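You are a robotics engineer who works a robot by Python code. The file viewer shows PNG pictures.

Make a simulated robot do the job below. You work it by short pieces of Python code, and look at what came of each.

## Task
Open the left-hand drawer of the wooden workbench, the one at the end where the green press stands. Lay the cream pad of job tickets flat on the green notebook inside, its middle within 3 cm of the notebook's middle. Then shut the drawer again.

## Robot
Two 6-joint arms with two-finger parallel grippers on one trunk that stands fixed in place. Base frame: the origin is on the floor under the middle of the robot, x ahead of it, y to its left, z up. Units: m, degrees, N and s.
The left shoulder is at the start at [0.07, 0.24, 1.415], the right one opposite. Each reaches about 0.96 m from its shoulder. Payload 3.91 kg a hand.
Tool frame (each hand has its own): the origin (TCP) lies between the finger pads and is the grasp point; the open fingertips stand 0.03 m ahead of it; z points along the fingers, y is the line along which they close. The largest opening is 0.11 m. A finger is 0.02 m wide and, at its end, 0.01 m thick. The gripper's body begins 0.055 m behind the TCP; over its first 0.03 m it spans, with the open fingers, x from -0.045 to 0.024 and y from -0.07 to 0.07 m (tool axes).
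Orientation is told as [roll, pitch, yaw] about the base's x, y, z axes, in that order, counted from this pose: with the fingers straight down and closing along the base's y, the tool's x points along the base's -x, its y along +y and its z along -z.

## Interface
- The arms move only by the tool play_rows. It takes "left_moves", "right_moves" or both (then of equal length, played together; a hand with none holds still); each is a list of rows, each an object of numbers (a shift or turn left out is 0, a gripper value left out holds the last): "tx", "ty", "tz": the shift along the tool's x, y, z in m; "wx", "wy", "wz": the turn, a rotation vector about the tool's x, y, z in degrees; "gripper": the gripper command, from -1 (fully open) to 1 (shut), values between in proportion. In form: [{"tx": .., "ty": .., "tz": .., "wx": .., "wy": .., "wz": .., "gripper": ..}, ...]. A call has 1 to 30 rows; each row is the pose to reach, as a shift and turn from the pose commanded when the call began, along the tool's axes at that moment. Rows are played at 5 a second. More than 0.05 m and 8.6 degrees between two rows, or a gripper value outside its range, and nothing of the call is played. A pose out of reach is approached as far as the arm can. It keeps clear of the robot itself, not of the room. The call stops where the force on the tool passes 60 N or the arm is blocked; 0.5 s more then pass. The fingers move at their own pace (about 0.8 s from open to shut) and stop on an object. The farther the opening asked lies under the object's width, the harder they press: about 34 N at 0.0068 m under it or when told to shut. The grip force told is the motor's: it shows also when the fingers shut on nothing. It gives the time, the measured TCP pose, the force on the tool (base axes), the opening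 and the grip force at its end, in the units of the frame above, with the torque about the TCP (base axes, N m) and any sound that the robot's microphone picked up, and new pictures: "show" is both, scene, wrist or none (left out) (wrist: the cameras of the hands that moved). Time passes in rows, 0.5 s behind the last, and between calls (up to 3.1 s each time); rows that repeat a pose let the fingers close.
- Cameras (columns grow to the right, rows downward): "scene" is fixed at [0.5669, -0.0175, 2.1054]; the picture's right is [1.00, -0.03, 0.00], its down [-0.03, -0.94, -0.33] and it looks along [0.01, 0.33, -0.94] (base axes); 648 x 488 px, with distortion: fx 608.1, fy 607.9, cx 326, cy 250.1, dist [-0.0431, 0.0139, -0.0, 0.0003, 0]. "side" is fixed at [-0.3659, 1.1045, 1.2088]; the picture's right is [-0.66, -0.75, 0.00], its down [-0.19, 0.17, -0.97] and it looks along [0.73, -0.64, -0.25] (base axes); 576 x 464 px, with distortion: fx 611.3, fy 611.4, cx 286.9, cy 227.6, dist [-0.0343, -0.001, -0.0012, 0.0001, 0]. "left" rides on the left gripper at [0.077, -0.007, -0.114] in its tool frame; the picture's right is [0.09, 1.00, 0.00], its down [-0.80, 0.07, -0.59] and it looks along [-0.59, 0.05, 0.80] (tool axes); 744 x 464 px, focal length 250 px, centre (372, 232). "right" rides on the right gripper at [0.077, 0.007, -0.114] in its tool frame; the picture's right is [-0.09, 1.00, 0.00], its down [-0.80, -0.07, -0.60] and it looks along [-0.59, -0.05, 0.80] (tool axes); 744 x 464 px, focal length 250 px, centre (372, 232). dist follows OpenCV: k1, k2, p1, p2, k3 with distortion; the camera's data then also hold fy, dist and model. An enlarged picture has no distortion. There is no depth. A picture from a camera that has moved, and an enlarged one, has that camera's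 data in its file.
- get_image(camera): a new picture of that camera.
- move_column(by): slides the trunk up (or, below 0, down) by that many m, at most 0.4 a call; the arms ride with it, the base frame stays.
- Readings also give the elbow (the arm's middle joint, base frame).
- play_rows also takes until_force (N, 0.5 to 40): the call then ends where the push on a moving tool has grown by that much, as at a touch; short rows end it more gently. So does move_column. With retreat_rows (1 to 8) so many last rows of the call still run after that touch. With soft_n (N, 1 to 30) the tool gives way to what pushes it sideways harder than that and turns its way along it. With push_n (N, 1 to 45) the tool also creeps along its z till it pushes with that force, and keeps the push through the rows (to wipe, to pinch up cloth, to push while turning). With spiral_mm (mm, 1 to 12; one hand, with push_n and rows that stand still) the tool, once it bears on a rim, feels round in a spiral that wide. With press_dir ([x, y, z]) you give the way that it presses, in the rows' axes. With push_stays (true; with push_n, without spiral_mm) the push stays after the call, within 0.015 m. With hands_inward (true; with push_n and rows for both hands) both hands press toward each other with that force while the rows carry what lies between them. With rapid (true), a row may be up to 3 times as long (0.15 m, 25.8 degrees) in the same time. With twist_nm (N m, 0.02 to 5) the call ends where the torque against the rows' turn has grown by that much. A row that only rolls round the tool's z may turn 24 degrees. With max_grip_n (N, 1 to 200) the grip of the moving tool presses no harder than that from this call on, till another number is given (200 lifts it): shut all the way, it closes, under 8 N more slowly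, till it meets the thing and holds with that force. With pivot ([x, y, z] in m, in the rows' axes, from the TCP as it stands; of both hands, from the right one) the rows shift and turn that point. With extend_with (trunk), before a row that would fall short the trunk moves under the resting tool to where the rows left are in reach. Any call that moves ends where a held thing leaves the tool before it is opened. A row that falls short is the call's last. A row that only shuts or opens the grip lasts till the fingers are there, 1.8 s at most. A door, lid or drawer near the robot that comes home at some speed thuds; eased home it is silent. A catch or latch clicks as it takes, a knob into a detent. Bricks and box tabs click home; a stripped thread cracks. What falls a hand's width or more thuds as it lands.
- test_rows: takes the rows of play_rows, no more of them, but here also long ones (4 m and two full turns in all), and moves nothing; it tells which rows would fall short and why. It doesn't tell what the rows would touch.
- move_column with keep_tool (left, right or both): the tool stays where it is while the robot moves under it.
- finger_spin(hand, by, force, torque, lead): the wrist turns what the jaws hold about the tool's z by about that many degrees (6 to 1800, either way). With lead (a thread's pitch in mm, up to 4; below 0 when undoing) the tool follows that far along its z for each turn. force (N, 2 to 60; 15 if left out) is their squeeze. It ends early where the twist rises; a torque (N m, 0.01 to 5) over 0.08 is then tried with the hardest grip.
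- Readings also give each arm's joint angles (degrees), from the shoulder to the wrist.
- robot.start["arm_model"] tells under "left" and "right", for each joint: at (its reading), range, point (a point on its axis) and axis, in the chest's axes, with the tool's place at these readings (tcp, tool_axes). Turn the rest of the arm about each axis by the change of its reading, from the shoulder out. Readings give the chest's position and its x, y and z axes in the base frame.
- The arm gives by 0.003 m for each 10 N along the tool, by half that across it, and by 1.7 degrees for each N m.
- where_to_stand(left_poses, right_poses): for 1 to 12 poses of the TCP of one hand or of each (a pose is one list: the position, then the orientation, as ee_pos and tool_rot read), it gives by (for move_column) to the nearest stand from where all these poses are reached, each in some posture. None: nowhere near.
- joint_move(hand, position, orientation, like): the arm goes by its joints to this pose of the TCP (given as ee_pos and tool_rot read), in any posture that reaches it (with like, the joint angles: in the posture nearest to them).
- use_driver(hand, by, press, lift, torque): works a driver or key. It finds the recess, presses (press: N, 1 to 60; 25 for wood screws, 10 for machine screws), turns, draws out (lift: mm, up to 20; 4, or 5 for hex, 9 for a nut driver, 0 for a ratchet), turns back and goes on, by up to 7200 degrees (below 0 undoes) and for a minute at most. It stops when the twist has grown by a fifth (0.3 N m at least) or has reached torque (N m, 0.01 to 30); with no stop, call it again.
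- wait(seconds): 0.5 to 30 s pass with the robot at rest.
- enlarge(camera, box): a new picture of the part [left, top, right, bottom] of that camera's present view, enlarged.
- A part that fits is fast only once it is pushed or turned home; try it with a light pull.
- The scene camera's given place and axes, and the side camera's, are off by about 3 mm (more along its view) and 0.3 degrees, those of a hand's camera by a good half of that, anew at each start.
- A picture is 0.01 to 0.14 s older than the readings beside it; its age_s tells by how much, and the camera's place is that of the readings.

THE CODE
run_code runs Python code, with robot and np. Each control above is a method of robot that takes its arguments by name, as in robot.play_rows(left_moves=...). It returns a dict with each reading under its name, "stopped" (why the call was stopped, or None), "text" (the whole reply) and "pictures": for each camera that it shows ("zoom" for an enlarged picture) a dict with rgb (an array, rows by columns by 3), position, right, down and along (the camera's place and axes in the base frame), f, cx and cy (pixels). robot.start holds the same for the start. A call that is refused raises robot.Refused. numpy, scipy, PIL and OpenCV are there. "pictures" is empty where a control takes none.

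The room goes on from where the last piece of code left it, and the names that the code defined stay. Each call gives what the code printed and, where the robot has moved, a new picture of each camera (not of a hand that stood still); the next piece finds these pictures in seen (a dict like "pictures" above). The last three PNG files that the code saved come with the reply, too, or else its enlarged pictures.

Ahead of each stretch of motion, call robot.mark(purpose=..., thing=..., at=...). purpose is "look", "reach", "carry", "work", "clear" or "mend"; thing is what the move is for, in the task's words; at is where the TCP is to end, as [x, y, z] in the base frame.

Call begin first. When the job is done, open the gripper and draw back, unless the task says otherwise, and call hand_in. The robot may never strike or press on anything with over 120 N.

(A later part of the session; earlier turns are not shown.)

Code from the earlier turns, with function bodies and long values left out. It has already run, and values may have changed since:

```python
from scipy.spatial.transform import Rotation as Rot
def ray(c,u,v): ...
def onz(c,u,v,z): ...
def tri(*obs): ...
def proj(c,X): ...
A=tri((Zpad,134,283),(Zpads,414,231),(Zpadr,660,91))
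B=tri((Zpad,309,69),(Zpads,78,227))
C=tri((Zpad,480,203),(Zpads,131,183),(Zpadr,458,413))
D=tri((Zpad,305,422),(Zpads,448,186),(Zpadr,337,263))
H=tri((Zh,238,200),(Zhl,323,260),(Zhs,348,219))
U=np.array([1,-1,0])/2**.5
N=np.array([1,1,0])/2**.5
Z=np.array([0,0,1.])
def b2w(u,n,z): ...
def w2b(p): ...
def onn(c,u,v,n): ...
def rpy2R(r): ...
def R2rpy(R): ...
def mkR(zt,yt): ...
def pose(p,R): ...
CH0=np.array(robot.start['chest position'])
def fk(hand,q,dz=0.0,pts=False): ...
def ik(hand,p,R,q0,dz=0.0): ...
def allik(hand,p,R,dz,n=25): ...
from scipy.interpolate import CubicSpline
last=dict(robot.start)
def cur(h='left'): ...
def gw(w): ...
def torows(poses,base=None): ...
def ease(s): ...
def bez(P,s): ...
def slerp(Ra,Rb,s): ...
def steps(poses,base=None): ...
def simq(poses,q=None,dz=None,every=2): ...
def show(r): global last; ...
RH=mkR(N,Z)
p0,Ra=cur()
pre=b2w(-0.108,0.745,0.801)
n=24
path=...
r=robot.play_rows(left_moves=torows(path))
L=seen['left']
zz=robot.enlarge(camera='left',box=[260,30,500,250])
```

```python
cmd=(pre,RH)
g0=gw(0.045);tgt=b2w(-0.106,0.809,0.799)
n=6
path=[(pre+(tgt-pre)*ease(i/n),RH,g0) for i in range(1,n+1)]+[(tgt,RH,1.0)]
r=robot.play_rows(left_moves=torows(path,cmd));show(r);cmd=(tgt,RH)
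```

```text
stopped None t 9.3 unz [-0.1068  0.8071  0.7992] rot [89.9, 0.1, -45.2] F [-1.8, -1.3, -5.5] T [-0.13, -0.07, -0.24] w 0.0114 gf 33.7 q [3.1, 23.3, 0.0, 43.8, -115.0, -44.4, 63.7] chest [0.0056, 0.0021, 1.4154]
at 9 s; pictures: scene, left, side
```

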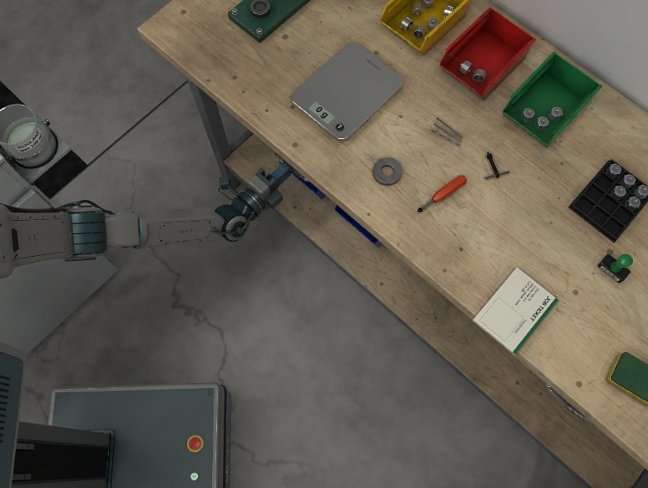

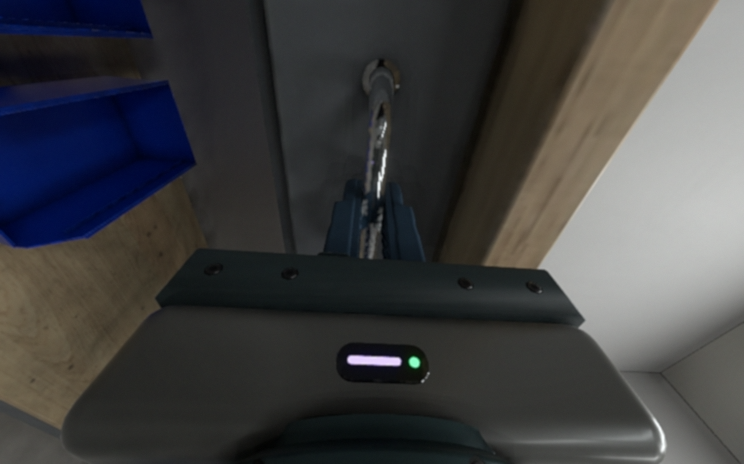

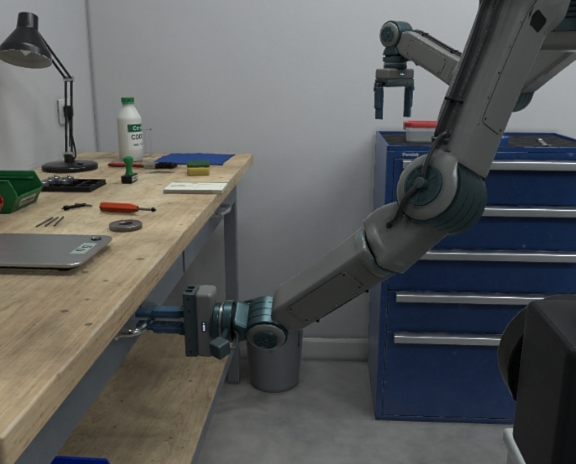

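```python
p0=cmd[0];tgt=p0-0.24*N
robot.mark(purpose='work',thing='left-hand drawer',at=[float(x) for x in tgt])
n=20
path=[(p0+(tgt-p0)*ease(i/n),RH,None) for i in range(1,n+1)]
r=robot.play_rows(left_moves=torows(path,cmd),soft_n=10);show(r);print(r['text'])
```

```text
stopped None t 13.7 unz [-0.107   0.5704  0.7984] rot [90.1, 0.0, -44.9] F [1.8, 3.2, -4.8] T [-0.14, 0.14, -0.14] w 0.0114 gf 34.3 q [-24.2, 11.4, 0.0, 75.1, -112.5, -54.4, 50.8] chest [0.0046, 0.0036, 1.4148]
t: 13.7
left_ee_pos: [0.3277, 0.479, 0.7984]
left_tool_rot: [90.1, 0.0, -44.9]
left_ft_force: [1.8, 3.2, -4.8]
left_wrist_torque: [-0.14, 0.14, -0.14]
left_width: 0.0114
left_grasp_force: 34.3
left_joint angles: [-24.2, 11.4, 0.0, 75.1, -112.5, -54.4, 50.8]
left_elbow: [-0.0777, 0.321, 1.044]
right_ee_pos: [0.7261, -0.2389, 1.1023]
right_tool_rot: [-0.2, 0.1, 0.0]
right_ft_force: [-0.2, 0.7, -0.1]
right_wrist_torque: [-0.02, 0.01, 0.01]
right_width: 0.11
right_grasp_force: 0.0
right_joint angles: [48.1, 0.0, 0.0, 67.5, -0.1, -115.5, 0.0]
right_elbow: [0.3906, -0.2393, 1.1578]
left joints allow a turn about the tool's z of: [220.0, -120.0]
trunk travel left (down, up): [-0.91, 0.03]
chest position: [0.0046, 0.0036, 1.4148]
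chest axes: [[1.0, 0.0, -0.0034], [0.0, 1.0, -0.0022], [0.0034, 0.0022, 1.0]]
at 14 s; pictures: scene, left, side
```

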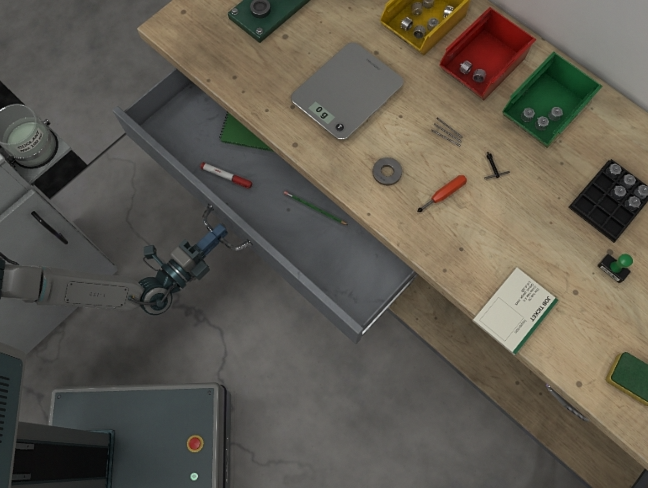

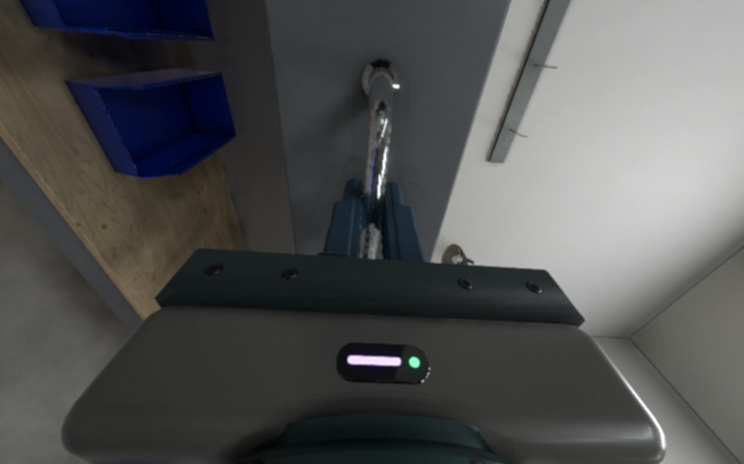

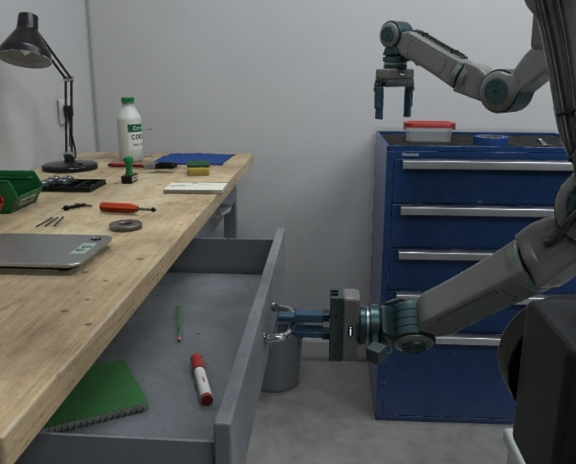

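```python
Zn=robot.enlarge(camera='scene',box=[170,80,310,200])['pictures']['zoom']
Zns=robot.enlarge(camera='side',box=[20,330,230,464])['pictures']['zoom']
```

```text
at 14 s; pictures: 035_zoom.png, 036_zoom.png
```

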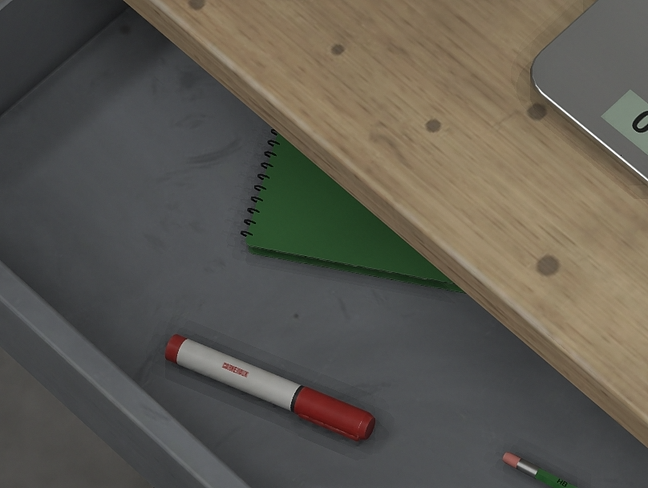

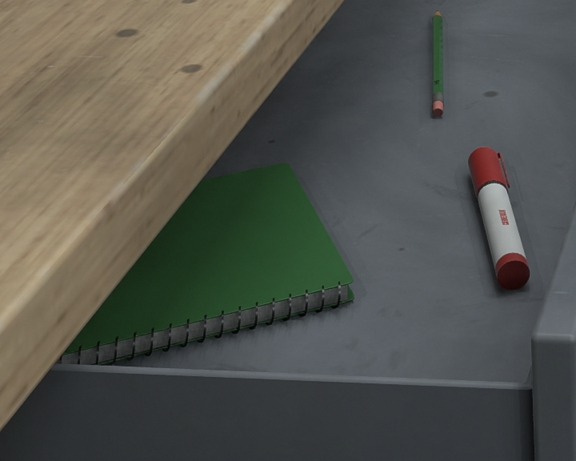

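```python
c1=tri((Zn,247,245),(Zns,354,282));print(w2b(c1[0]),c1[1])
zt=c1[0][2]
c2=onz(Zns,287,164,zt);c3=onz(Zns,70,352,zt);print(w2b(c2),w2b(c3))
a=w2b(c2)-w2b(c1[0]);b=w2b(c3)-w2b(c1[0]);print(np.linalg.norm(a),np.degrees(np.arctan2(a[1],a[0])),np.linalg.norm(b),np.degrees(np.arctan2(b[1],b[0])))
print('marker',w2b(tri((Zn,170,346),(Zns,513,272))[0]),w2b(tri((Zn,370,427),(Zns,483,155))[0]))
print('pencil',w2b(tri((Zn,505,458),(Zns,438,114))[0]), w2b(onz(Zns,438,12,0.755)))
sc=seen['scene'];sd=seen['side']
print('front top corners',w2b(tri((sc,113,111),(sd,231,425))[0]),w2b(tri((sc,357,339),(sd,283,228))[0]))
print('side wall top',w2b(tri((sc,178,70),(sd,100,435))[0]))
```

```text
[-0.3029  0.7656  0.76  ] [0.0005, 0.0005]
[-0.1785  0.8416  0.76  ] [-0.3734  0.8813  0.76  ]
0.14576362807447812 31.416168159627574 0.13545929009795893 121.35521705216836
marker [-0.287   0.686   0.7594] [-0.1583  0.7303  0.7597]
pencil [-0.0875  0.7745  0.7511] [0.0738 0.8133 0.755 ]
front top corners [-0.4976  0.6171  0.8571] [0.2934 0.6167 0.8547]
side wall top [-0.4783  0.7858  0.832 ]
at 14 s; pictures: none, as the robot has not moved
```

```python
print('back edge',w2b(onz(sc,640,108,0.9)),w2b(onz(sc,500,8,0.9)))
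p0,Rc=cur();tgt=p0-0.21*N
n=21
path=[(p0+(tgt-p0)*(i/n),Rc,None) for i in range(1,n+1)]
simq(path,every=4)
print(robot.test_rows(left_moves=torows(path))['text'])
```

```text
back edge [0.4165 1.4504 0.9   ] [0.004  1.4538 0.9   ]
0 [ -24.   11.    0.   75. -113.  -55.   51.] e0.0000 tcp [-0.107  0.56   0.798] wrist [-0.107  0.37   0.798] elb [-0.28   0.167  1.041]
4 [ -28.    8.    0.   77. -116.  -56.   51.] e0.0000 tcp [-0.107  0.52   0.798] wrist [-0.107  0.33   0.798] elb [-0.282  0.136  1.047]
8 [ -31.    5.    0.   79. -120.  -58.   53.] e0.0000 tcp [-0.107  0.48   0.798] wrist [-0.107  0.29   0.798] elb [-0.281  0.106  1.054]
12 [ -34.    1.    0.   80. -124.  -59.   54.] e0.0000 tcp [-0.107  0.44   0.798] wrist [-0.107  0.25   0.798] elb [-0.278  0.076  1.064]
16 [ -36.   -2.    0.   80. -128.  -61.   56.] e0.0000 tcp [-0.107  0.4    0.798] wrist [-0.107  0.21   0.798] elb [-0.273  0.048  1.074]
20 [ -39.   -5.    0.   79. -132.  -64.   58.] e0.0000 tcp [-0.107  0.36   0.798] wrist [-0.107  0.17   0.798] elb [-0.266  0.022  1.085]
every row is in reach
at 14 s; pictures: scene, side
```

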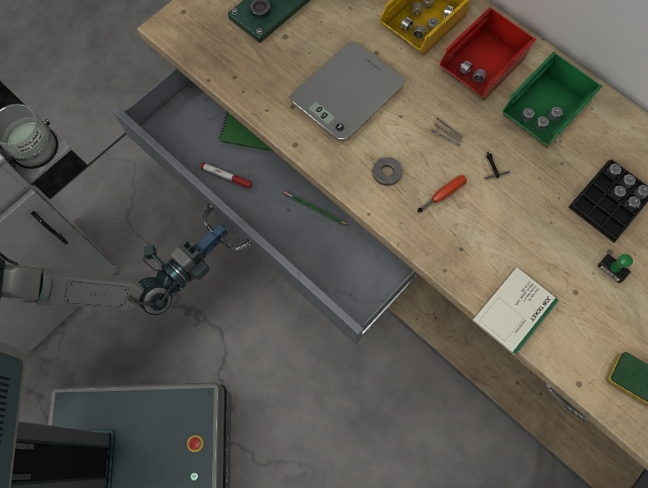

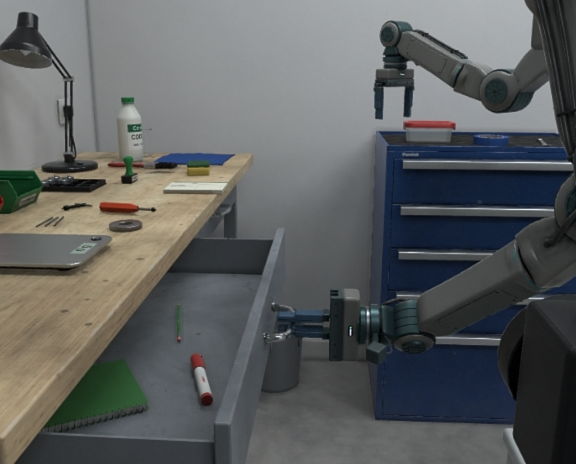

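```python
robot.mark(purpose='work',thing='left-hand drawer',at=[float(x) for x in tgt])
r=robot.play_rows(left_moves=torows(path),until_force=14);show(r);print(r['text'][:400])
```

```text
stopped stopped in row 19 (left hand): the force on the tool changed by as much as was asked; the commanded pose now lies on the row's line, as far along as the tool got t 21.9 unz [-0.1071  0.3934  0.7982] rot [90.3, 0.0, -45.0] F [1.1, 3.7, -6.4] T [-0.13, 0.08, -0.1] w 0.0114 gf 33.7 q [-37.2, -2.5, 0.0, 79.7, -129.1, -62.2, 56.9] chest [0.0038, 0.001, 1.415]
t: 21.9
left_ee_pos: [0.2025, 0.3539, 0.7982]
left_tool_rot: [90.3, 0.0, -45.0]
left_ft_force: [1.1, 3.7, -6.4]
left_wrist_torque: [-0.13, 0.08, -0.1]
left_width: 0.0114
left_grasp_force: 33.7
left_joint angles: [-37.2, -2.5, 0.0, 79.7, -129.1, -62.2, 56.9]
left_elbow: [-0.162, 0.2217, 1.0774]
right_ee_pos: [0.7243, -0.2392, 1.1025]
right_tool_rot: [-0.1, 0.0, 0.0]
right_ft_force: [-0.2, -0.1, -0.
at 22 s; pictures: scene, left, side
```

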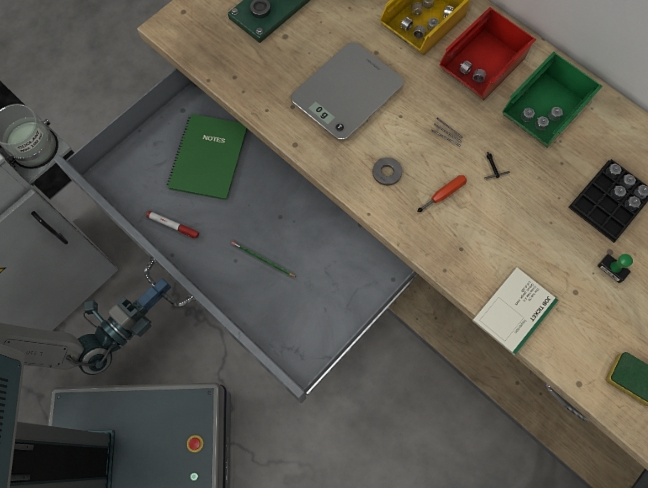

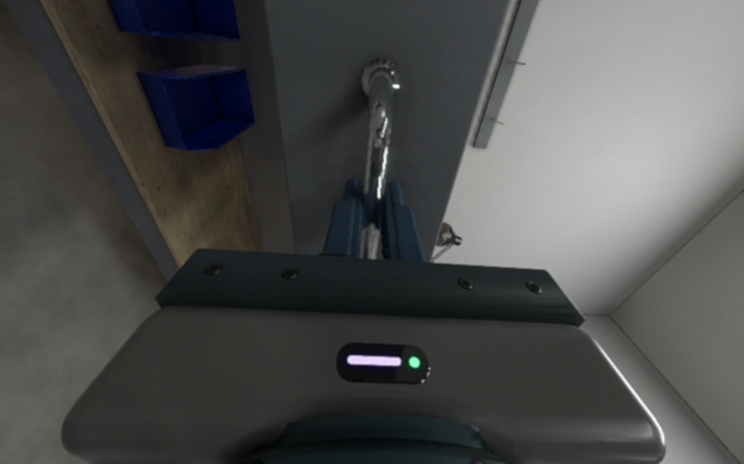

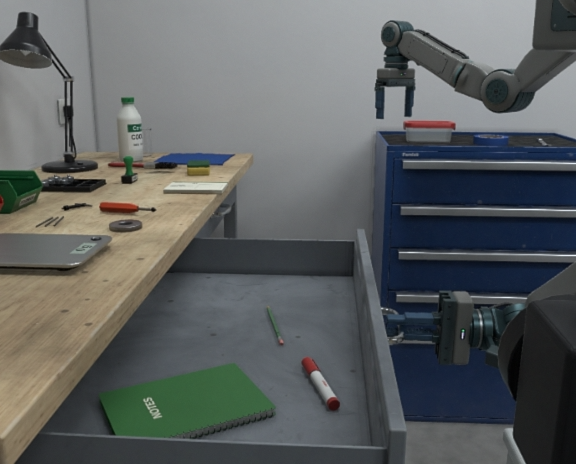

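```python
Zn=robot.enlarge(camera='scene',box=[140,100,280,210])['pictures']['zoom']
Zns=robot.enlarge(camera='side',box=[80,330,290,464])['pictures']['zoom']
HANDLE_OPEN=cur()
```

```text
at 22 s; pictures: 041_zoom.png, 042_zoom.png
```

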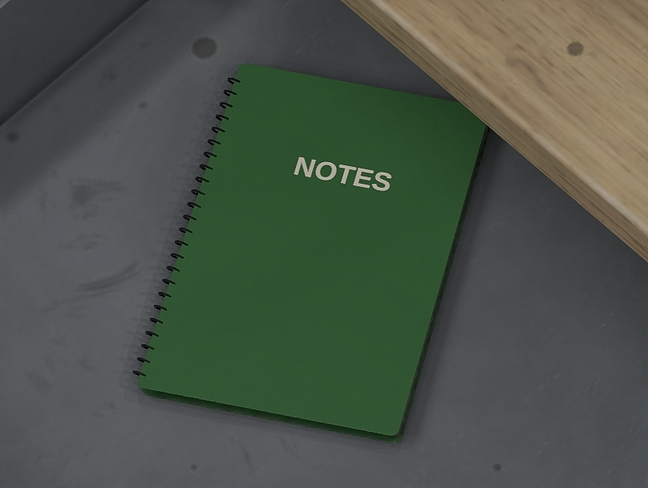

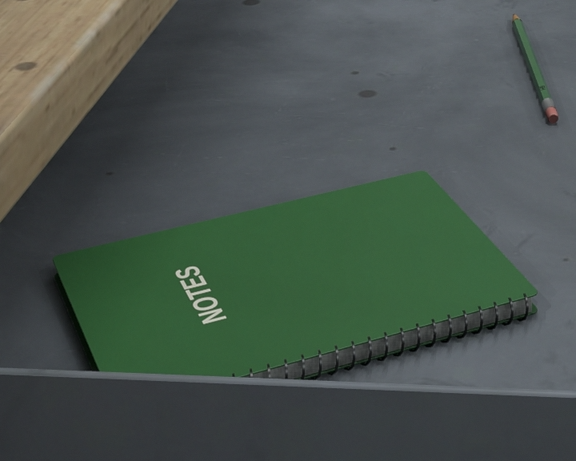

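```python
c1=tri((Zn,138,387),(Zns,539,293));c2=tri((Zn,399,437),(Zns,425,169))
print(w2b(c1[0]),c1[1],w2b(c2[0]),c2[1])
zt=(c1[0][2]+c2[0][2])/2
c4=onz(Zn,241,63,zt);c3=onz(Zns,52,258,zt);print(w2b(c3),w2b(c4))
NB=(c1[0]+c2[0]+c3+c4)/4;print('centre',w2b(NB),NB)
for p,q in((c1[0],c2[0]),(c2[0],c3),(c4,c3),(c1[0],c4)):
    d=w2b(q-p);print(np.linalg.norm(d),np.degrees(np.arctan2(d[1],d[0])))
print('bottom corner',w2b(tri((Zn,141,394),(Zns,539,311))[0]))
PADC=(A[0]+B[0]+C[0]+D[0])/4;print('pad',w2b(PADC))
qp=np.array([60,-10,0,30,-70,-57,0.])
for t in (35,45,50,55,60,65,70):
    R=mkR(N*np.sin(np.radians(t))-Z*np.cos(np.radians(t)),-U)
    for ng in (0.81,0.83,0.85):
        tip=b2w(0.4937,ng,0.902+0.01*np.sin(np.radians(t)))
        p=tip-0.03*R[:,2]
        q,e=ik('left',p,R,qp,-0.35);P=fk('left',q,-0.35,True)
        print(t,ng,np.round(q),round(e,4),'dist',round(np.linalg.norm(P[5]-P[1]),4),'elb',w2b(P[3]))
```

```text
[-0.3028  0.5873  0.7604] [0.0, 0.0] [-0.1754  0.6646  0.7605] [0.0005, 0.0005]
[-0.2867  0.8425  0.7604] [-0.4135  0.7665  0.7604]
centre [-0.2946  0.7152  0.7604] [0.2974 0.7141 0.7604]
0.14912409051318948 31.261903998916956
0.20983010024672444 122.0585467967895
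0.1477601495689494 30.924257612461304
0.21068627798234835 121.68366970320939
bottom corner [-0.3036  0.5871  0.7507]
pad [0.4937 0.8625 0.9111]
35 0.81 [ 89.  -8.   0.   6. -29. -74.  56.] 0.0002 dist 0.771 elb [0.2062 0.4661 1.0772]
35 0.83 [ 89.  -7.   0.   6. -28. -72.  55.] 0.0093 dist 0.771 elb [0.2008 0.4731 1.0761]
35 0.85 [ 89.  -5.   0.   6. -28. -69.  54.] 0.0188 dist 0.771 elb [0.1954 0.4798 1.0749]
45 0.81 [ 76. -10.   0.  30. -38. -78.  52.] 0.0 dist 0.7535 elb [0.2092 0.4483 0.9834]
45 0.83 [ 81.  -9.   0.  20. -38. -73.  55.] 0.0 dist 0.7653 elb [0.2073 0.4604 1.018 ]
45 0.85 [ 87.  -7.   0.   6. -38. -66.  59.] 0.0048 dist 0.771 elb [0.2034 0.47   1.0643]
50 0.81 [ 72. -11.   0.  35. -43. -77.  53.] 0.0 dist 0.7462 elb [0.2093 0.4389 0.961 ]
50 0.83 [ 76.  -9.   0.  27. -42. -73.  55.] 0.0 dist 0.7578 elb [0.2076 0.4517 0.9866]
50 0.85 [ 83.  -8.   0.  13. -43. -67.  60.] 0.0 dist 0.7696 elb [0.2063 0.4644 1.0344]
55 0.81 [ 69. -12.   0.  39. -48. -74.  54.] 0.0 dist 0.7401 elb [0.2088 0.4297 0.9422]
55 0.83 [ 73. -10.   0.  32. -48. -71.  56.] 0.0 dist 0.7514 elb [0.2073 0.4431 0.9637]
55 0.85 [ 77.  -9.   0.  23. -47. -67.  59.] 0.0 dist 0.7631 elb [0.2062 0.4562 0.9947]
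60 0.81 [ 67. -13.   0.  41. -53. -72.  55.] 0.0 dist 0.7352 elb [0.2079 0.4211 0.926 ]
60 0.83 [ 70. -11.   0.  35. -53. -69.  57.] 0.0 dist 0.7463 elb [0.2065 0.4349 0.9451]
60 0.85 [ 74. -10.   0.  27. -52. -66.  60.] 0.0 dist 0.7578 elb [0.2056 0.4485 0.9705]
65 0.81 [ 65. -13.   0.  43. -59. -69.  57.] 0.0 dist 0.7316 elb [0.2064 0.4131 0.9119]
65 0.83 [ 67. -12.   0.  37. -58. -67.  59.] 0.0 dist 0.7425 elb [0.2053 0.4274 0.9294]
65 0.85 [ 71. -10.   0.  30. -58. -64.  62.] 0.0 dist 0.7538 elb [0.2046 0.4415 0.952 ]
70 0.81 [ 63. -14.   0.  44. -64. -66.  60.] 0.0 dist 0.7293 elb [0.2046 0.406  0.8997]
70 0.83 [ 65. -12.   0.  39. -64. -64.  62.] 0.0 dist 0.7401 elb [0.2037 0.4208 0.9163]
70 0.85 [ 69. -11.   0.  32. -64. -62.  65.] 0.0 dist 0.7512 elb [0.2033 0.4353 0.9372]
at 22 s; pictures: none, as the robot has not moved
```

```python
def Rtilt(t,head):
    h=np.cos(np.radians(head))*U+np.sin(np.radians(head))*N
    return mkR(h*np.sin(np.radians(t))-Z*np.cos(np.radians(t)),np.cross(h,Z))
print(Rtilt(55,90)[:,0], w2b(Rtilt(55,90)[:,1]))
base=cur()
for t,ng in ((55,0.82),(55,0.835),(55,0.85),(50,0.835),(60,0.85)):
    R=Rtilt(t,90.9)
    tip=b2w(0.4937,ng,0.902+0.01*np.sin(np.radians(t)))
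    p=tip-0.03*R[:,2]+0.33*Z
    poses=[(b2w(-0.1,0.35,1.0),RH,None),(b2w(0.2,0.6,1.15),slerp(RH,R,.6),None),(p-0.06*R[:,2],R,None),(p,R,None)]
    print(t,ng,robot.test_rows(left_moves=torows(poses))['text'])
for dz in (0,-0.1,-0.15):
    R=Rtilt(55,121.6);h=np.cos(np.radians(121.6))*U+np.sin(np.radians(121.6))*N
    p=NB-0.025*h+0.0102*Z-0.03*R[:,2]
    for q in allik('left',p,R,dz,12):
        P=fk('left',q,dz,True);print(dz,np.round(q),'wrist',w2b(P[5]),'elb',w2b(P[3]))
```

```text
[0.4056 0.4056 0.8192] [ 1.  0. -0.]
55 0.82 left hand would fall short: row 2, 3, 4 (row 2: the arm would meet the robot's body; short by 0.383 m and 53.0 degrees; another posture of the arm reaches the last pose; with extend_with the robot looks for a place from which the rows are in reach)
55 0.835 left hand would fall short: row 2, 3, 4 (row 2: the arm would meet the robot's body; short by 0.383 m and 53.0 degrees; another posture of the arm reaches the last pose; with extend_with the robot looks for a place from which the rows are in reach)
55 0.85 left hand would fall short: row 2, 3, 4 (row 2: the arm would meet the robot's body; short by 0.383 m and 53.0 degrees; another posture of the arm reaches the last pose; with extend_with the robot looks for a place from which the rows are in reach)
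50 0.835 left hand would fall short: row 2, 3, 4 (row 2: the arm would meet the robot's body; short by 0.381 m and 52.0 degrees; another posture of the arm reaches the last pose; with extend_with the robot looks for a place from which the rows are in reach)
60 0.85 left hand would fall short: row 2, 3, 4 (row 2: the arm would meet the robot's body; short by 0.385 m and 52.0 degrees; another posture of the arm reaches the last pose; with extend_with the robot looks for a place from which the rows are in reach)
0 [-23.  34.   0.  81. -29. -58. -72.] wrist [-0.187   0.5405  0.8968] elb [-0.3661  0.2991  1.096 ]
0 [-23.  34.   0.  81. 151.  58. 108.] wrist [-0.1871  0.5404  0.8968] elb [-0.3662  0.2991  1.096 ]
-0.1 [-33.  47.   0.  99. -16. -71. -71.] wrist [-0.187   0.5405  0.8968] elb [-0.4285  0.3366  1.0704]
-0.1 [-33.  47.   0.  99. 164.  71. 109.] wrist [-0.1871  0.5404  0.8968] elb [-0.4285  0.3367  1.0705]
-0.15 [-38.  57.   0. 107.  -9. -76. -65.] wrist [-0.187   0.5405  0.8968] elb [-0.4511  0.3762  1.0792]
at 22 s; pictures: scene, side
```

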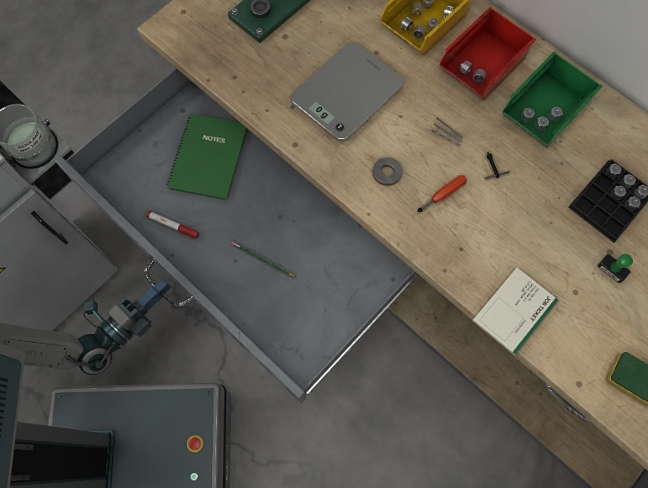

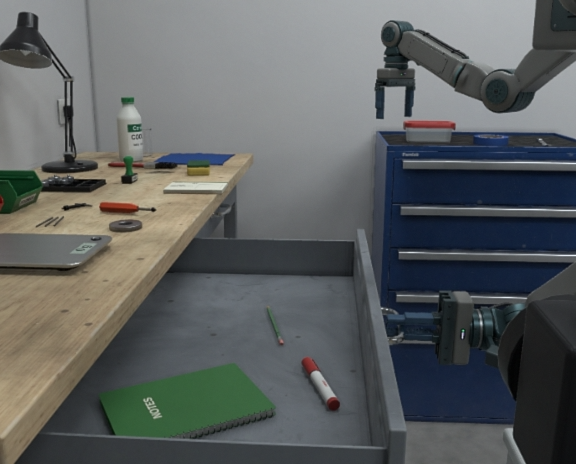

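```python
def arcpath(P,n,prof=ease):
    ss=np.linspace(0,1,400);X=np.array([P(s) for s in ss]);L=np.r_[0,np.cumsum(np.linalg.norm(np.diff(X,axis=0),axis=1))]
    return [np.array([np.interp(prof(i/n)*L[-1],L,X[:,k]) for k in range(3)]) for i in range(1,n+1)],L[-1]
def trap(s,a=0.22):
    v=1/(1-a)
    if s<a: return v*(s/2-a/(2*np.pi)*np.sin(np.pi*s/a))
    if s>1-a: return 1-trap(1-s,a)
    return v*(a/2+s-a)
def spl(pts):
    pts=np.array(pts);d=np.r_[0,np.cumsum(np.linalg.norm(np.diff(pts,axis=0),axis=1)**.5)];cs=CubicSpline(d/d[-1],pts,bc_type='natural');return cs
RP=Rtilt(55,90.9)
p0,Rc=cur()
P1=b2w(0.47,0.73,1.13)
way=spl([p0-0.04*N,b2w(-0.107,0.345,0.84),b2w(-0.107,0.37,0.93),b2w(-0.07,0.50,1.01),b2w(0.15,0.66,1.09),P1])
n=27
pts,L=arcpath(way,n,trap);print(L)
path=[(p,slerp(Rc,RP,ease(np.clip((i+1-5)/(n-5),0,1))),gw(0.045+0.065*np.clip((i-8)/10,0,1))) for i,p in enumerate(pts)]
pre=[(p0,Rc,gw(0.045)),(p0-0.012*N,Rc,gw(0.045)),(p0-0.03*N,Rc,gw(0.045))]
path=pre+path
print(steps(path));qe=simq(path)
print(robot.test_rows(left_moves=torows(path))['text'])
for dz in (-0.1,-0.2,-0.32):
    simq([path[-1]],qe,dz)
for t,ng in ((55,0.82),(55,0.835),(55,0.85),(50,0.835),(60,0.85)):
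    R=Rtilt(t,90.9)
    tip=b2w(0.4937,ng,0.902+0.01*np.sin(np.radians(t)))
    p=tip-0.03*R[:,2]+0.32*Z
    poses=path[2::3]+[(p-0.06*R[:,2],R,None),(p,R,None)]
    print(t,ng,robot.test_rows(left_moves=torows(poses))['text'])
```

```text
0.9171709149365369
(np.float64(0.0435), np.float64(6.76))
0 [ -37.   -2.    0.   79. -129.  -62.   57.] e0.0000 tcp [-0.107  0.393  0.798] wrist [-0.107  0.203  0.797] elb [-0.271  0.044  1.076]
2 [ -39.   -5.    0.   79. -132.  -64.   58.] e0.0000 tcp [-0.107  0.363  0.798] wrist [-0.107  0.173  0.797] elb [-0.266  0.024  1.084]
4 [ -40.   -6.    0.   81. -133.  -64.   58.] e0.0000 tcp [-0.107  0.351  0.806] wrist [-0.107  0.161  0.805] elb [-0.267  0.013  1.092]
6 [ -46.   -7.    0.   91. -133.  -60.   55.] e0.0000 tcp [-0.107  0.345  0.849] wrist [-0.107  0.155  0.848] elb [-0.279 -0.014  1.116]
8 [ -51.   -7.    0.  107. -127.  -53.   45.] e0.0000 tcp [-0.107  0.367  0.925] wrist [-0.108  0.177  0.925] elb [-0.302 -0.032  1.145]
10 [ -49.    1.    0.  118. -109.  -48.   25.] e0.0000 tcp [-0.098  0.433  0.979] wrist [-0.102  0.243  0.982] elb [-0.335  0.013  1.132]
12 [-41.   9.   0. 123. -86. -47.  -2.] e0.0000 tcp [-0.066  0.506  1.013] wrist [-0.076  0.317  1.024] elb [-0.345  0.088  1.097]
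14 [-29.  12.   0. 124. -66. -48. -32.] e0.0000 tcp [-0.011  0.567  1.042] wrist [-0.027  0.379  1.065] elb [-0.308  0.154  1.056]
16 [-15.  10.   0. 123. -50. -52. -63.] e0.0000 tcp [0.057 0.615 1.066] wrist [0.036 0.43  1.105] elb [-0.232  0.204  1.021]
18 [ -1.   4.   0. 117. -42. -58. -90.] e0.0000 tcp [0.133 0.653 1.086] wrist [0.11  0.473 1.143] elb [-0.132  0.244  1.006]
20 [  12.   -3.    0.  107.  -42.  -63. -109.] e0.0000 tcp [0.214 0.682 1.102] wrist [0.193 0.508 1.176] elb [-0.033  0.275  1.019]
22 [  24.   -9.    0.   94.  -47.  -67. -119.] e0.0000 tcp [0.298 0.702 1.114] wrist [0.283 0.535 1.202] elb [0.051 0.302 1.052]
24 [  36.  -13.    0.   77.  -52.  -69. -123.] e0.0000 tcp [0.382 0.717 1.122] wrist [0.374 0.555 1.221] elb [0.118 0.331 1.102]
26 [  46.  -14.    0.   59.  -55.  -70. -121.] e0.0000 tcp [0.446 0.727 1.128] wrist [0.445 0.569 1.234] elb [0.163 0.358 1.154]
28 [  51.  -15.    0.   51.  -55.  -70. -121.] e0.0000 tcp [0.469 0.73  1.13 ] wrist [0.471 0.574 1.239] elb [0.179 0.37  1.18 ]
29 [  51.  -15.    0.   50.  -55.  -71. -121.] e0.0000 tcp [0.47 0.73 1.13] wrist [0.473 0.574 1.239] elb [0.18  0.371 1.182]
every row is in reach
0 [  56.  -16.    0.   57.  -53.  -79. -130.] e0.0000 tcp [0.47 0.73 1.13] wrist [0.473 0.574 1.239] elb [0.197 0.38  1.112]
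0 [  64.  -16.    0.   58.  -51.  -86. -136.] e0.0000 tcp [0.47 0.73 1.13] wrist [0.473 0.574 1.239] elb [0.215 0.396 1.06 ]
0 [  77.  -15.    0.   53.  -48.  -92. -140.] e0.0000 tcp [0.47 0.73 1.13] wrist [0.473 0.574 1.239] elb [0.23  0.418 1.022]
55 0.82 every row is in reach
55 0.835 every row is in reach
55 0.85 every row is in reach
50 0.835 every row is in reach
60 0.85 every row is in reach
at 22 s; pictures: scene, side
```

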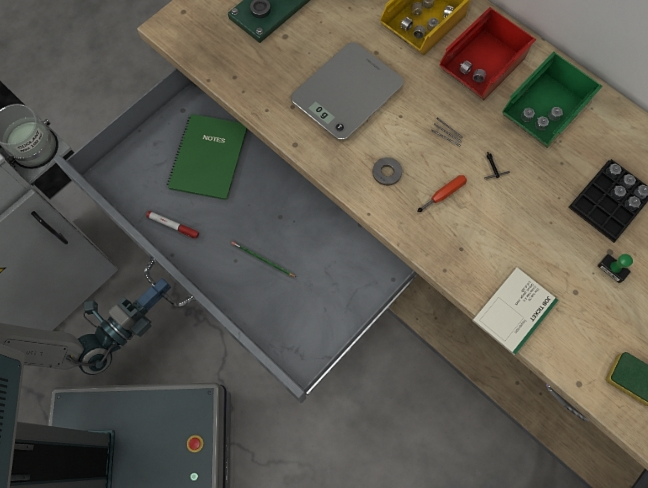

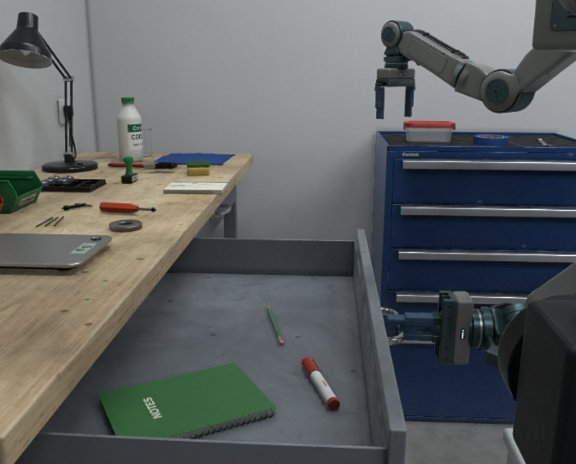

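```python
tipG=b2w(0.4933,0.838,0.9102);G=tipG-0.03*RP[:,2];print(w2b(G))
P1=b2w(0.485,0.755,1.09);PG=G+0.035*Z-0.015*N
for dz in (0,-0.25,-0.28,-0.31):
    print(dz);simq([(P1,RP,None)]+([(PG,RP,None),(G,RP,None)] if dz else []),qe,dz,1)
way=spl([p0-0.045*N,b2w(-0.107,0.346,0.85),b2w(-0.107,0.372,0.935),b2w(-0.07,0.50,1.01),b2w(0.15,0.67,1.07),P1])
n=29
pts,L=arcpath(way,n,trap)
pathB=[(p,slerp(Rc,RP,ease(np.clip((i+1-5)/(n-5),0,1))),gw(0.045+0.065*np.clip((i-8)/10,0,1))) for i,p in enumerate(pts)]
pathA=[(p0,Rc,gw(0.045))]+[(p0-0.045*N*ease(i/4),Rc,gw(0.045)) for i in range(1,5)]
print(steps(pathA+pathB));simq(pathB,every=3)
print(robot.test_rows(left_moves=torows([pathA[-1]]+pathB))['text'])
```

```text
[0.4937 0.8134 0.9274]
0
0 [  57.  -13.    0.   33.  -57.  -64. -111.] e0.0000 tcp [0.485 0.755 1.09 ] wrist [0.488 0.599 1.199] elb [0.188 0.399 1.214]
-0.25
0 [  70.  -14.    0.   49.  -49.  -83. -132.] e0.0000 tcp [0.485 0.755 1.09 ] wrist [0.488 0.599 1.199] elb [0.218 0.417 1.045]
1 [  69.  -11.    0.   30.  -51.  -68. -119.] e0.0000 tcp [0.494 0.798 0.962] wrist [0.496 0.643 1.071] elb [0.204 0.435 1.037]
2 [  73.   -9.    0.   15.  -53.  -61. -111.] e0.0000 tcp [0.494 0.813 0.927] wrist [0.496 0.658 1.036] elb [0.204 0.448 1.065]
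-0.28
0 [  72.  -14.    0.   48.  -48.  -84. -134.] e0.0000 tcp [0.485 0.755 1.09 ] wrist [0.488 0.599 1.199] elb [0.221 0.421 1.034]
1 [  70.  -11.    0.   32.  -49.  -70. -121.] e0.0000 tcp [0.494 0.798 0.962] wrist [0.496 0.643 1.071] elb [0.206 0.436 1.016]
2 [  72.  -10.    0.   22.  -51.  -65. -115.] e0.0000 tcp [0.494 0.813 0.927] wrist [0.496 0.658 1.036] elb [0.204 0.446 1.031]
-0.31
0 [  75.  -14.    0.   46.  -48.  -86. -135.] e0.0000 tcp [0.485 0.755 1.09 ] wrist [0.488 0.599 1.199] elb [0.224 0.425 1.025]
1 [  72.  -11.    0.   33.  -48.  -72. -124.] e0.0000 tcp [0.494 0.798 0.962] wrist [0.496 0.643 1.071] elb [0.209 0.438 0.998]
2 [  73.  -10.    0.   25.  -49.  -67. -119.] e0.0000 tcp [0.494 0.813 0.927] wrist [0.496 0.658 1.036] elb [0.205 0.447 1.006]
(np.float64(0.0413), np.float64(6.2))
0 [ -40.   -6.    0.   79. -133.  -65.   59.] e0.0000 tcp [-0.107  0.348  0.799] wrist [-0.107  0.158  0.798] elb [-0.264  0.015  1.089]
3 [ -45.   -7.    0.   89. -133.  -61.   55.] e0.0000 tcp [-0.107  0.346  0.842] wrist [-0.107  0.156  0.841] elb [-0.277 -0.01   1.112]
6 [ -52.   -5.    0.  111. -123.  -50.   40.] e0.0000 tcp [-0.106  0.382  0.946] wrist [-0.108  0.192  0.947] elb [-0.312 -0.027  1.148]
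9 [-44.   7.   0. 122. -92. -47.   5.] e0.0000 tcp [-0.078  0.486  1.004] wrist [-0.086  0.296  1.014] elb [-0.348  0.067  1.109]
12 [-27.  12.   0. 123. -63. -48. -36.] e0.0000 tcp [-0.002  0.577  1.039] wrist [-0.02   0.39   1.065] elb [-0.301  0.164  1.051]
15 [ -8.   7.   0. 117. -45. -53. -76.] e0.0000 tcp [0.098 0.645 1.062] wrist [0.076 0.463 1.111] elb [-0.182  0.232  1.01 ]
18 [  11.   -1.    0.  104.  -42.  -60. -104.] e0.0000 tcp [0.211 0.693 1.077] wrist [0.19  0.519 1.149] elb [-0.046  0.281  1.017]
21 [  28.   -8.    0.   83.  -48.  -64. -116.] e0.0000 tcp [0.33  0.726 1.085] wrist [0.318 0.56  1.177] elb [0.068 0.324 1.067]
24 [  46.  -12.    0.   53.  -55.  -65. -115.] e0.0000 tcp [0.442 0.747 1.089] wrist [0.438 0.588 1.193] elb [0.153 0.371 1.151]
27 [  57.  -13.    0.   34.  -57.  -64. -111.] e0.0000 tcp [0.484 0.755 1.09 ] wrist [0.486 0.599 1.199] elb [0.187 0.398 1.213]
28 [  57.  -13.    0.   33.  -57.  -64. -111.] e0.0000 tcp [0.485 0.755 1.09 ] wrist [0.488 0.599 1.199] elb [0.188 0.399 1.215]
every row is in reach
at 22 s; pictures: scene, side
```

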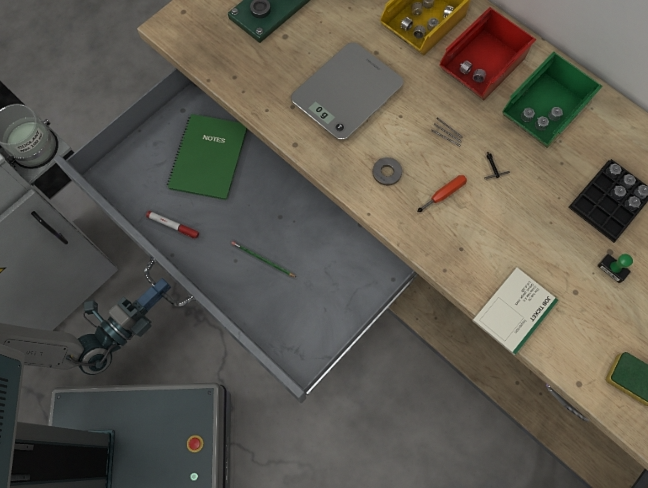

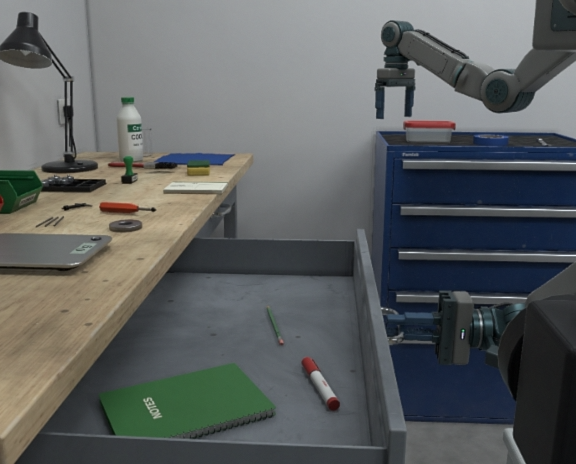

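```python
robot.mark(purpose='clear',thing='handle of the left-hand drawer',at=[float(x) for x in pathA[-1][0]])
r=robot.play_rows(left_moves=torows(pathA));show(r)
if r['stopped'] is None and r['left_width']>0.035:
    robot.mark(purpose='reach',thing='cream pad of job tickets',at=[float(x) for x in G])
    r=robot.play_rows(left_moves=torows(pathB,(pathA[-1][0],Rc)));show(r)
    cmd=(P1,RP)
```

```text
stopped None t 25.4 unz [-0.1056  0.347   0.7965] rot [90.3, 0.1, -45.0] F [0.2, -0.9, 0.5] T [-0.05, 0.0, 0.01] w 0.0454 gf 0.1 q [-39.9, -6.2, 0.0, 78.7, -133.9, -65.0, 59.6] chest [0.0025, -0.0003, 1.4147]
stopped None t 32.3 unz [0.4851 0.7537 1.0904] rot [0.3, 55.1, -133.8] F [0.9, 0.2, 0.5] T [0.01, 0.01, 0.01] w 0.1099 gf 0.0 q [54.6, -13.2, 0.0, 38.3, -56.3, -65.1, -113.6] chest [0.0071, 0.0004, 1.416]
at 32 s; pictures: scene, left, side
```

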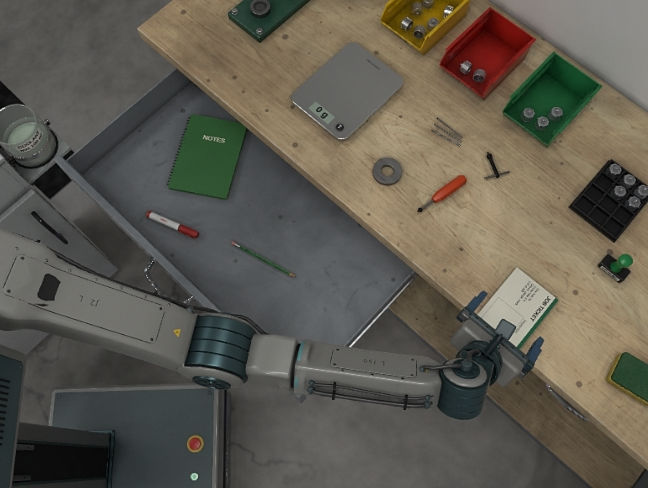

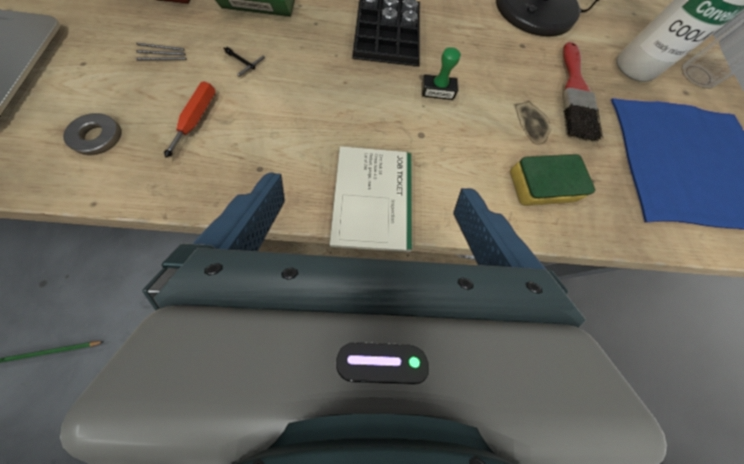

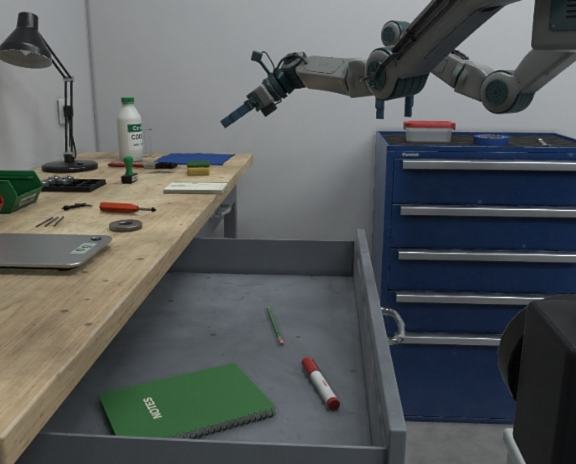

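```python
Zp1=robot.enlarge(camera='left',box=[280,130,470,260])['pictures']['zoom']
r=robot.move_column(by=-0.30,keep_tool='left');show(r);print(r['text'])
```

```text
stopped None t 37.6 unz [0.485  0.7521 1.0914] rot [0.3, 55.1, -133.8] F [-0.6, 0.1, -0.3] T [0.0, -0.03, 0.01] w 0.1099 gf 0.0 q [73.1, -14.3, 0.0, 50.3, -48.3, -86.7, -135.6] chest [0.0046, -0.0016, 1.1158]
t: 37.6
left_ee_pos: [0.8748, 0.1889, 1.0914]
left_tool_rot: [0.3, 55.1, -133.8]
left_ft_force: [-0.6, 0.1, -0.3]
left_wrist_torque: [0.0, -0.03, 0.01]
left_width: 0.1099
left_grasp_force: 0.0
left_joint angles: [73.1, -14.3, 0.0, 50.3, -48.3, -86.7, -135.6]
left_elbow: [0.4573, 0.1386, 1.0204]
right_ee_pos: [0.7241, -0.2401, 0.8024]
right_tool_rot: [0.0, 0.0, 0.0]
right_ft_force: [0.4, 1.4, -0.3]
right_wrist_torque: [0.01, 0.01, 0.0]
right_width: 0.11
right_grasp_force: 0.0
right_joint angles: [47.9, -0.1, 0.0, 67.8, -0.1, -115.5, 0.0]
right_elbow: [0.3863, -0.2409, 0.8586]
trunk travel left (down, up): [-0.611, 0.329]
chest position: [0.0046, -0.0016, 1.1158]
chest axes: [[1.0, 0.0, -0.0043], [0.0, 1.0, 0.0004], [0.0043, -0.0004, 1.0]]
at 38 s; pictures: scene, right, side, 061_zoom.png
```

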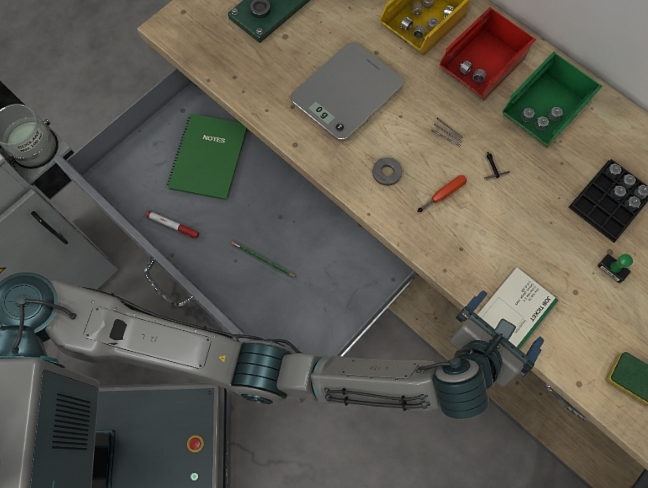

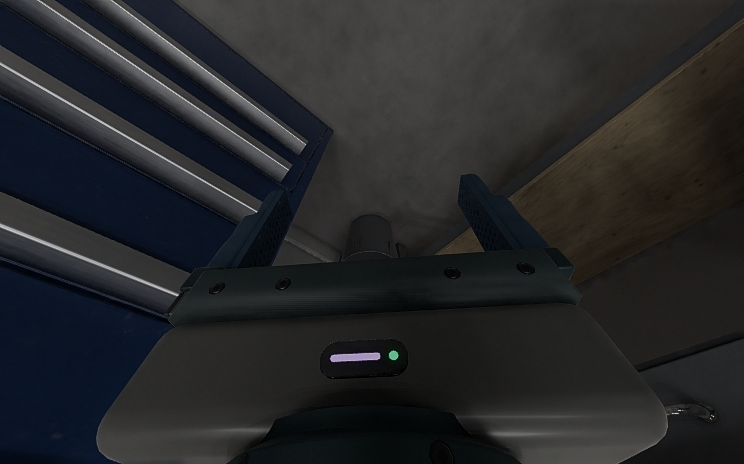

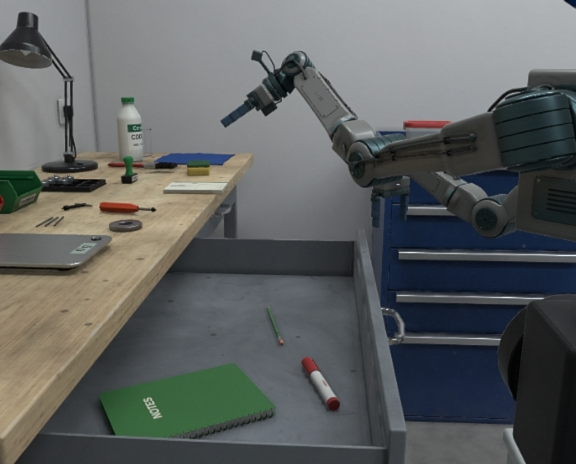

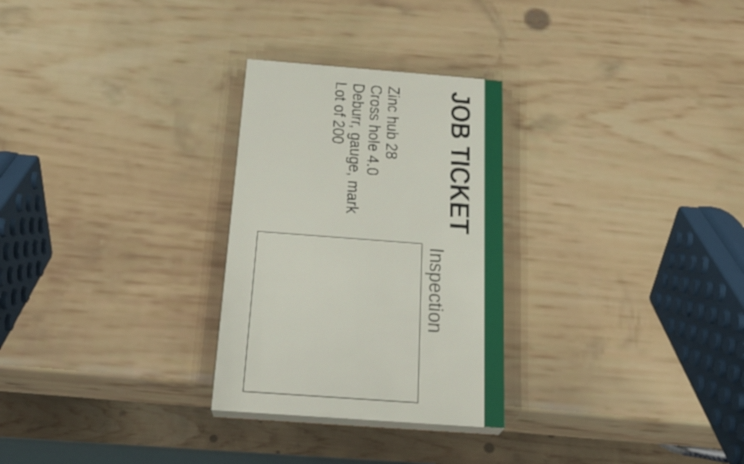

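```python
cs=[w2b(onz(Zp1,*p,0.911)) for p in ((212,410),(247,59),(502,81),(504,428))]
for c in cs: print(c)
for i in range(4):
    d=cs[(i+1)%4]-cs[i];print(np.linalg.norm(d),np.degrees(np.arctan2(d[1],d[0])))
print(np.mean(cs,0))
# fingertips in tool frame
pt=b2w(0.4851,0.7537,1.0904);Rt=rpy2R([0.3,55.1,-133.8])
for px in ((38,157),(51,255),(680,207),(650,299)):
    p,d=ray(Zp1,*px);p=Rt.T@(p-pt);d=Rt.T@d
    print(p+d*(0.03-p[2])/d[2], p+d*(np.sign(d[1])*0.055-p[1])/d[1])
```

```text
[0.4427 0.7867 0.911 ]
[0.4391 0.9356 0.911 ]
[0.5446 0.9379 0.911 ]
[0.5478 0.7892 0.911 ]
0.14893669352736344 91.38712078889151
0.1055779651611654 1.2435460488755308
0.14872325084225124 -88.78060368490642
0.10514228226361862 -178.64038895764565
[0.4935 0.8624 0.911 ]
[ 0.0105 -0.0574  0.03  ] [ 0.0137 -0.055   0.023 ]
[-0.0089 -0.0574  0.03  ] [-0.0046 -0.055   0.0229]
[0.011  0.0557 0.03  ] [0.0117 0.055  0.0284]
[-0.0085  0.0558  0.03  ] [-0.0074  0.055   0.0282]
at 38 s; pictures: none, as the robot has not moved
```

```python
RP=Rtilt(55,91.3)
hP=np.cos(np.radians(91.3))*U+np.sin(np.radians(91.3))*N
PADC=b2w(0.4938,0.8624,0.911)
tipG=PADC-0.022*hP;tipG[2]=0.9098;G=tipG-0.03*RP[:,2];PG=G+0.024*Z-0.006*hP
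p0,Rc=cur();n=10
path=[(bez([p0,(p0+PG)/2+0.012*N,PG],ease(i/n)),slerp(Rc,RP,ease(i/n)),-1) for i in range(1,n+1)]
print(steps(path));simq(path+[(G,RP,-1)],every=3)
t=robot.test_rows(left_moves=torows(path+[(G,RP,-1)]))['text'];print(t)
if t.startswith('every'):
    robot.mark(purpose='reach',thing='cream pad of job tickets',at=[float(x) for x in G])
    r=robot.play_rows(left_moves=torows(path));show(r);print('aim',w2b(PG),R2rpy(RP))
    Zp2=robot.enlarge(camera='left',box=[240,40,510,260])['pictures']['zoom']
```

```text
(np.float64(0.0237), np.float64(0.06))
0 [  74.  -14.    0.   47.  -48.  -85. -134.] e0.0000 tcp [0.485 0.754 1.088] wrist [0.488 0.598 1.197] elb [0.223 0.423 1.026]
3 [  73.  -12.    0.   42.  -48.  -80. -130.] e0.0000 tcp [0.488 0.778 1.043] wrist [0.491 0.622 1.152] elb [0.216 0.431 1.018]
6 [  73.  -11.    0.   32.  -48.  -72. -123.] e0.0000 tcp [0.493 0.802 0.98 ] wrist [0.496 0.646 1.089] elb [0.209 0.441 1.016]
9 [  73.  -10.    0.   26.  -49.  -69. -119.] e0.0000 tcp [0.495 0.81  0.951] wrist [0.499 0.654 1.06 ] elb [0.207 0.445 1.021]
10 [  74.  -10.    0.   20.  -50.  -65. -116.] e0.0000 tcp [0.495 0.816 0.927] wrist [0.498 0.66  1.036] elb [0.206 0.449 1.026]
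every row is in reach
stopped None t 40.2 unz [0.4923 0.8115 0.95  ] rot [-0.1, 55.0, -133.9] F [0.7, -0.3, -0.1] T [-0.04, 0.02, -0.01] w 0.1099 gf 0.0 q [71.0, -10.1, 0.0, 31.3, -48.9, -70.4, -121.8] chest [0.0047, -0.0015, 1.1158]
aim [0.495  0.8098 0.951 ] [   0.    55.  -133.7]
at 40 s; pictures: scene, left, side, 066_zoom.png
```

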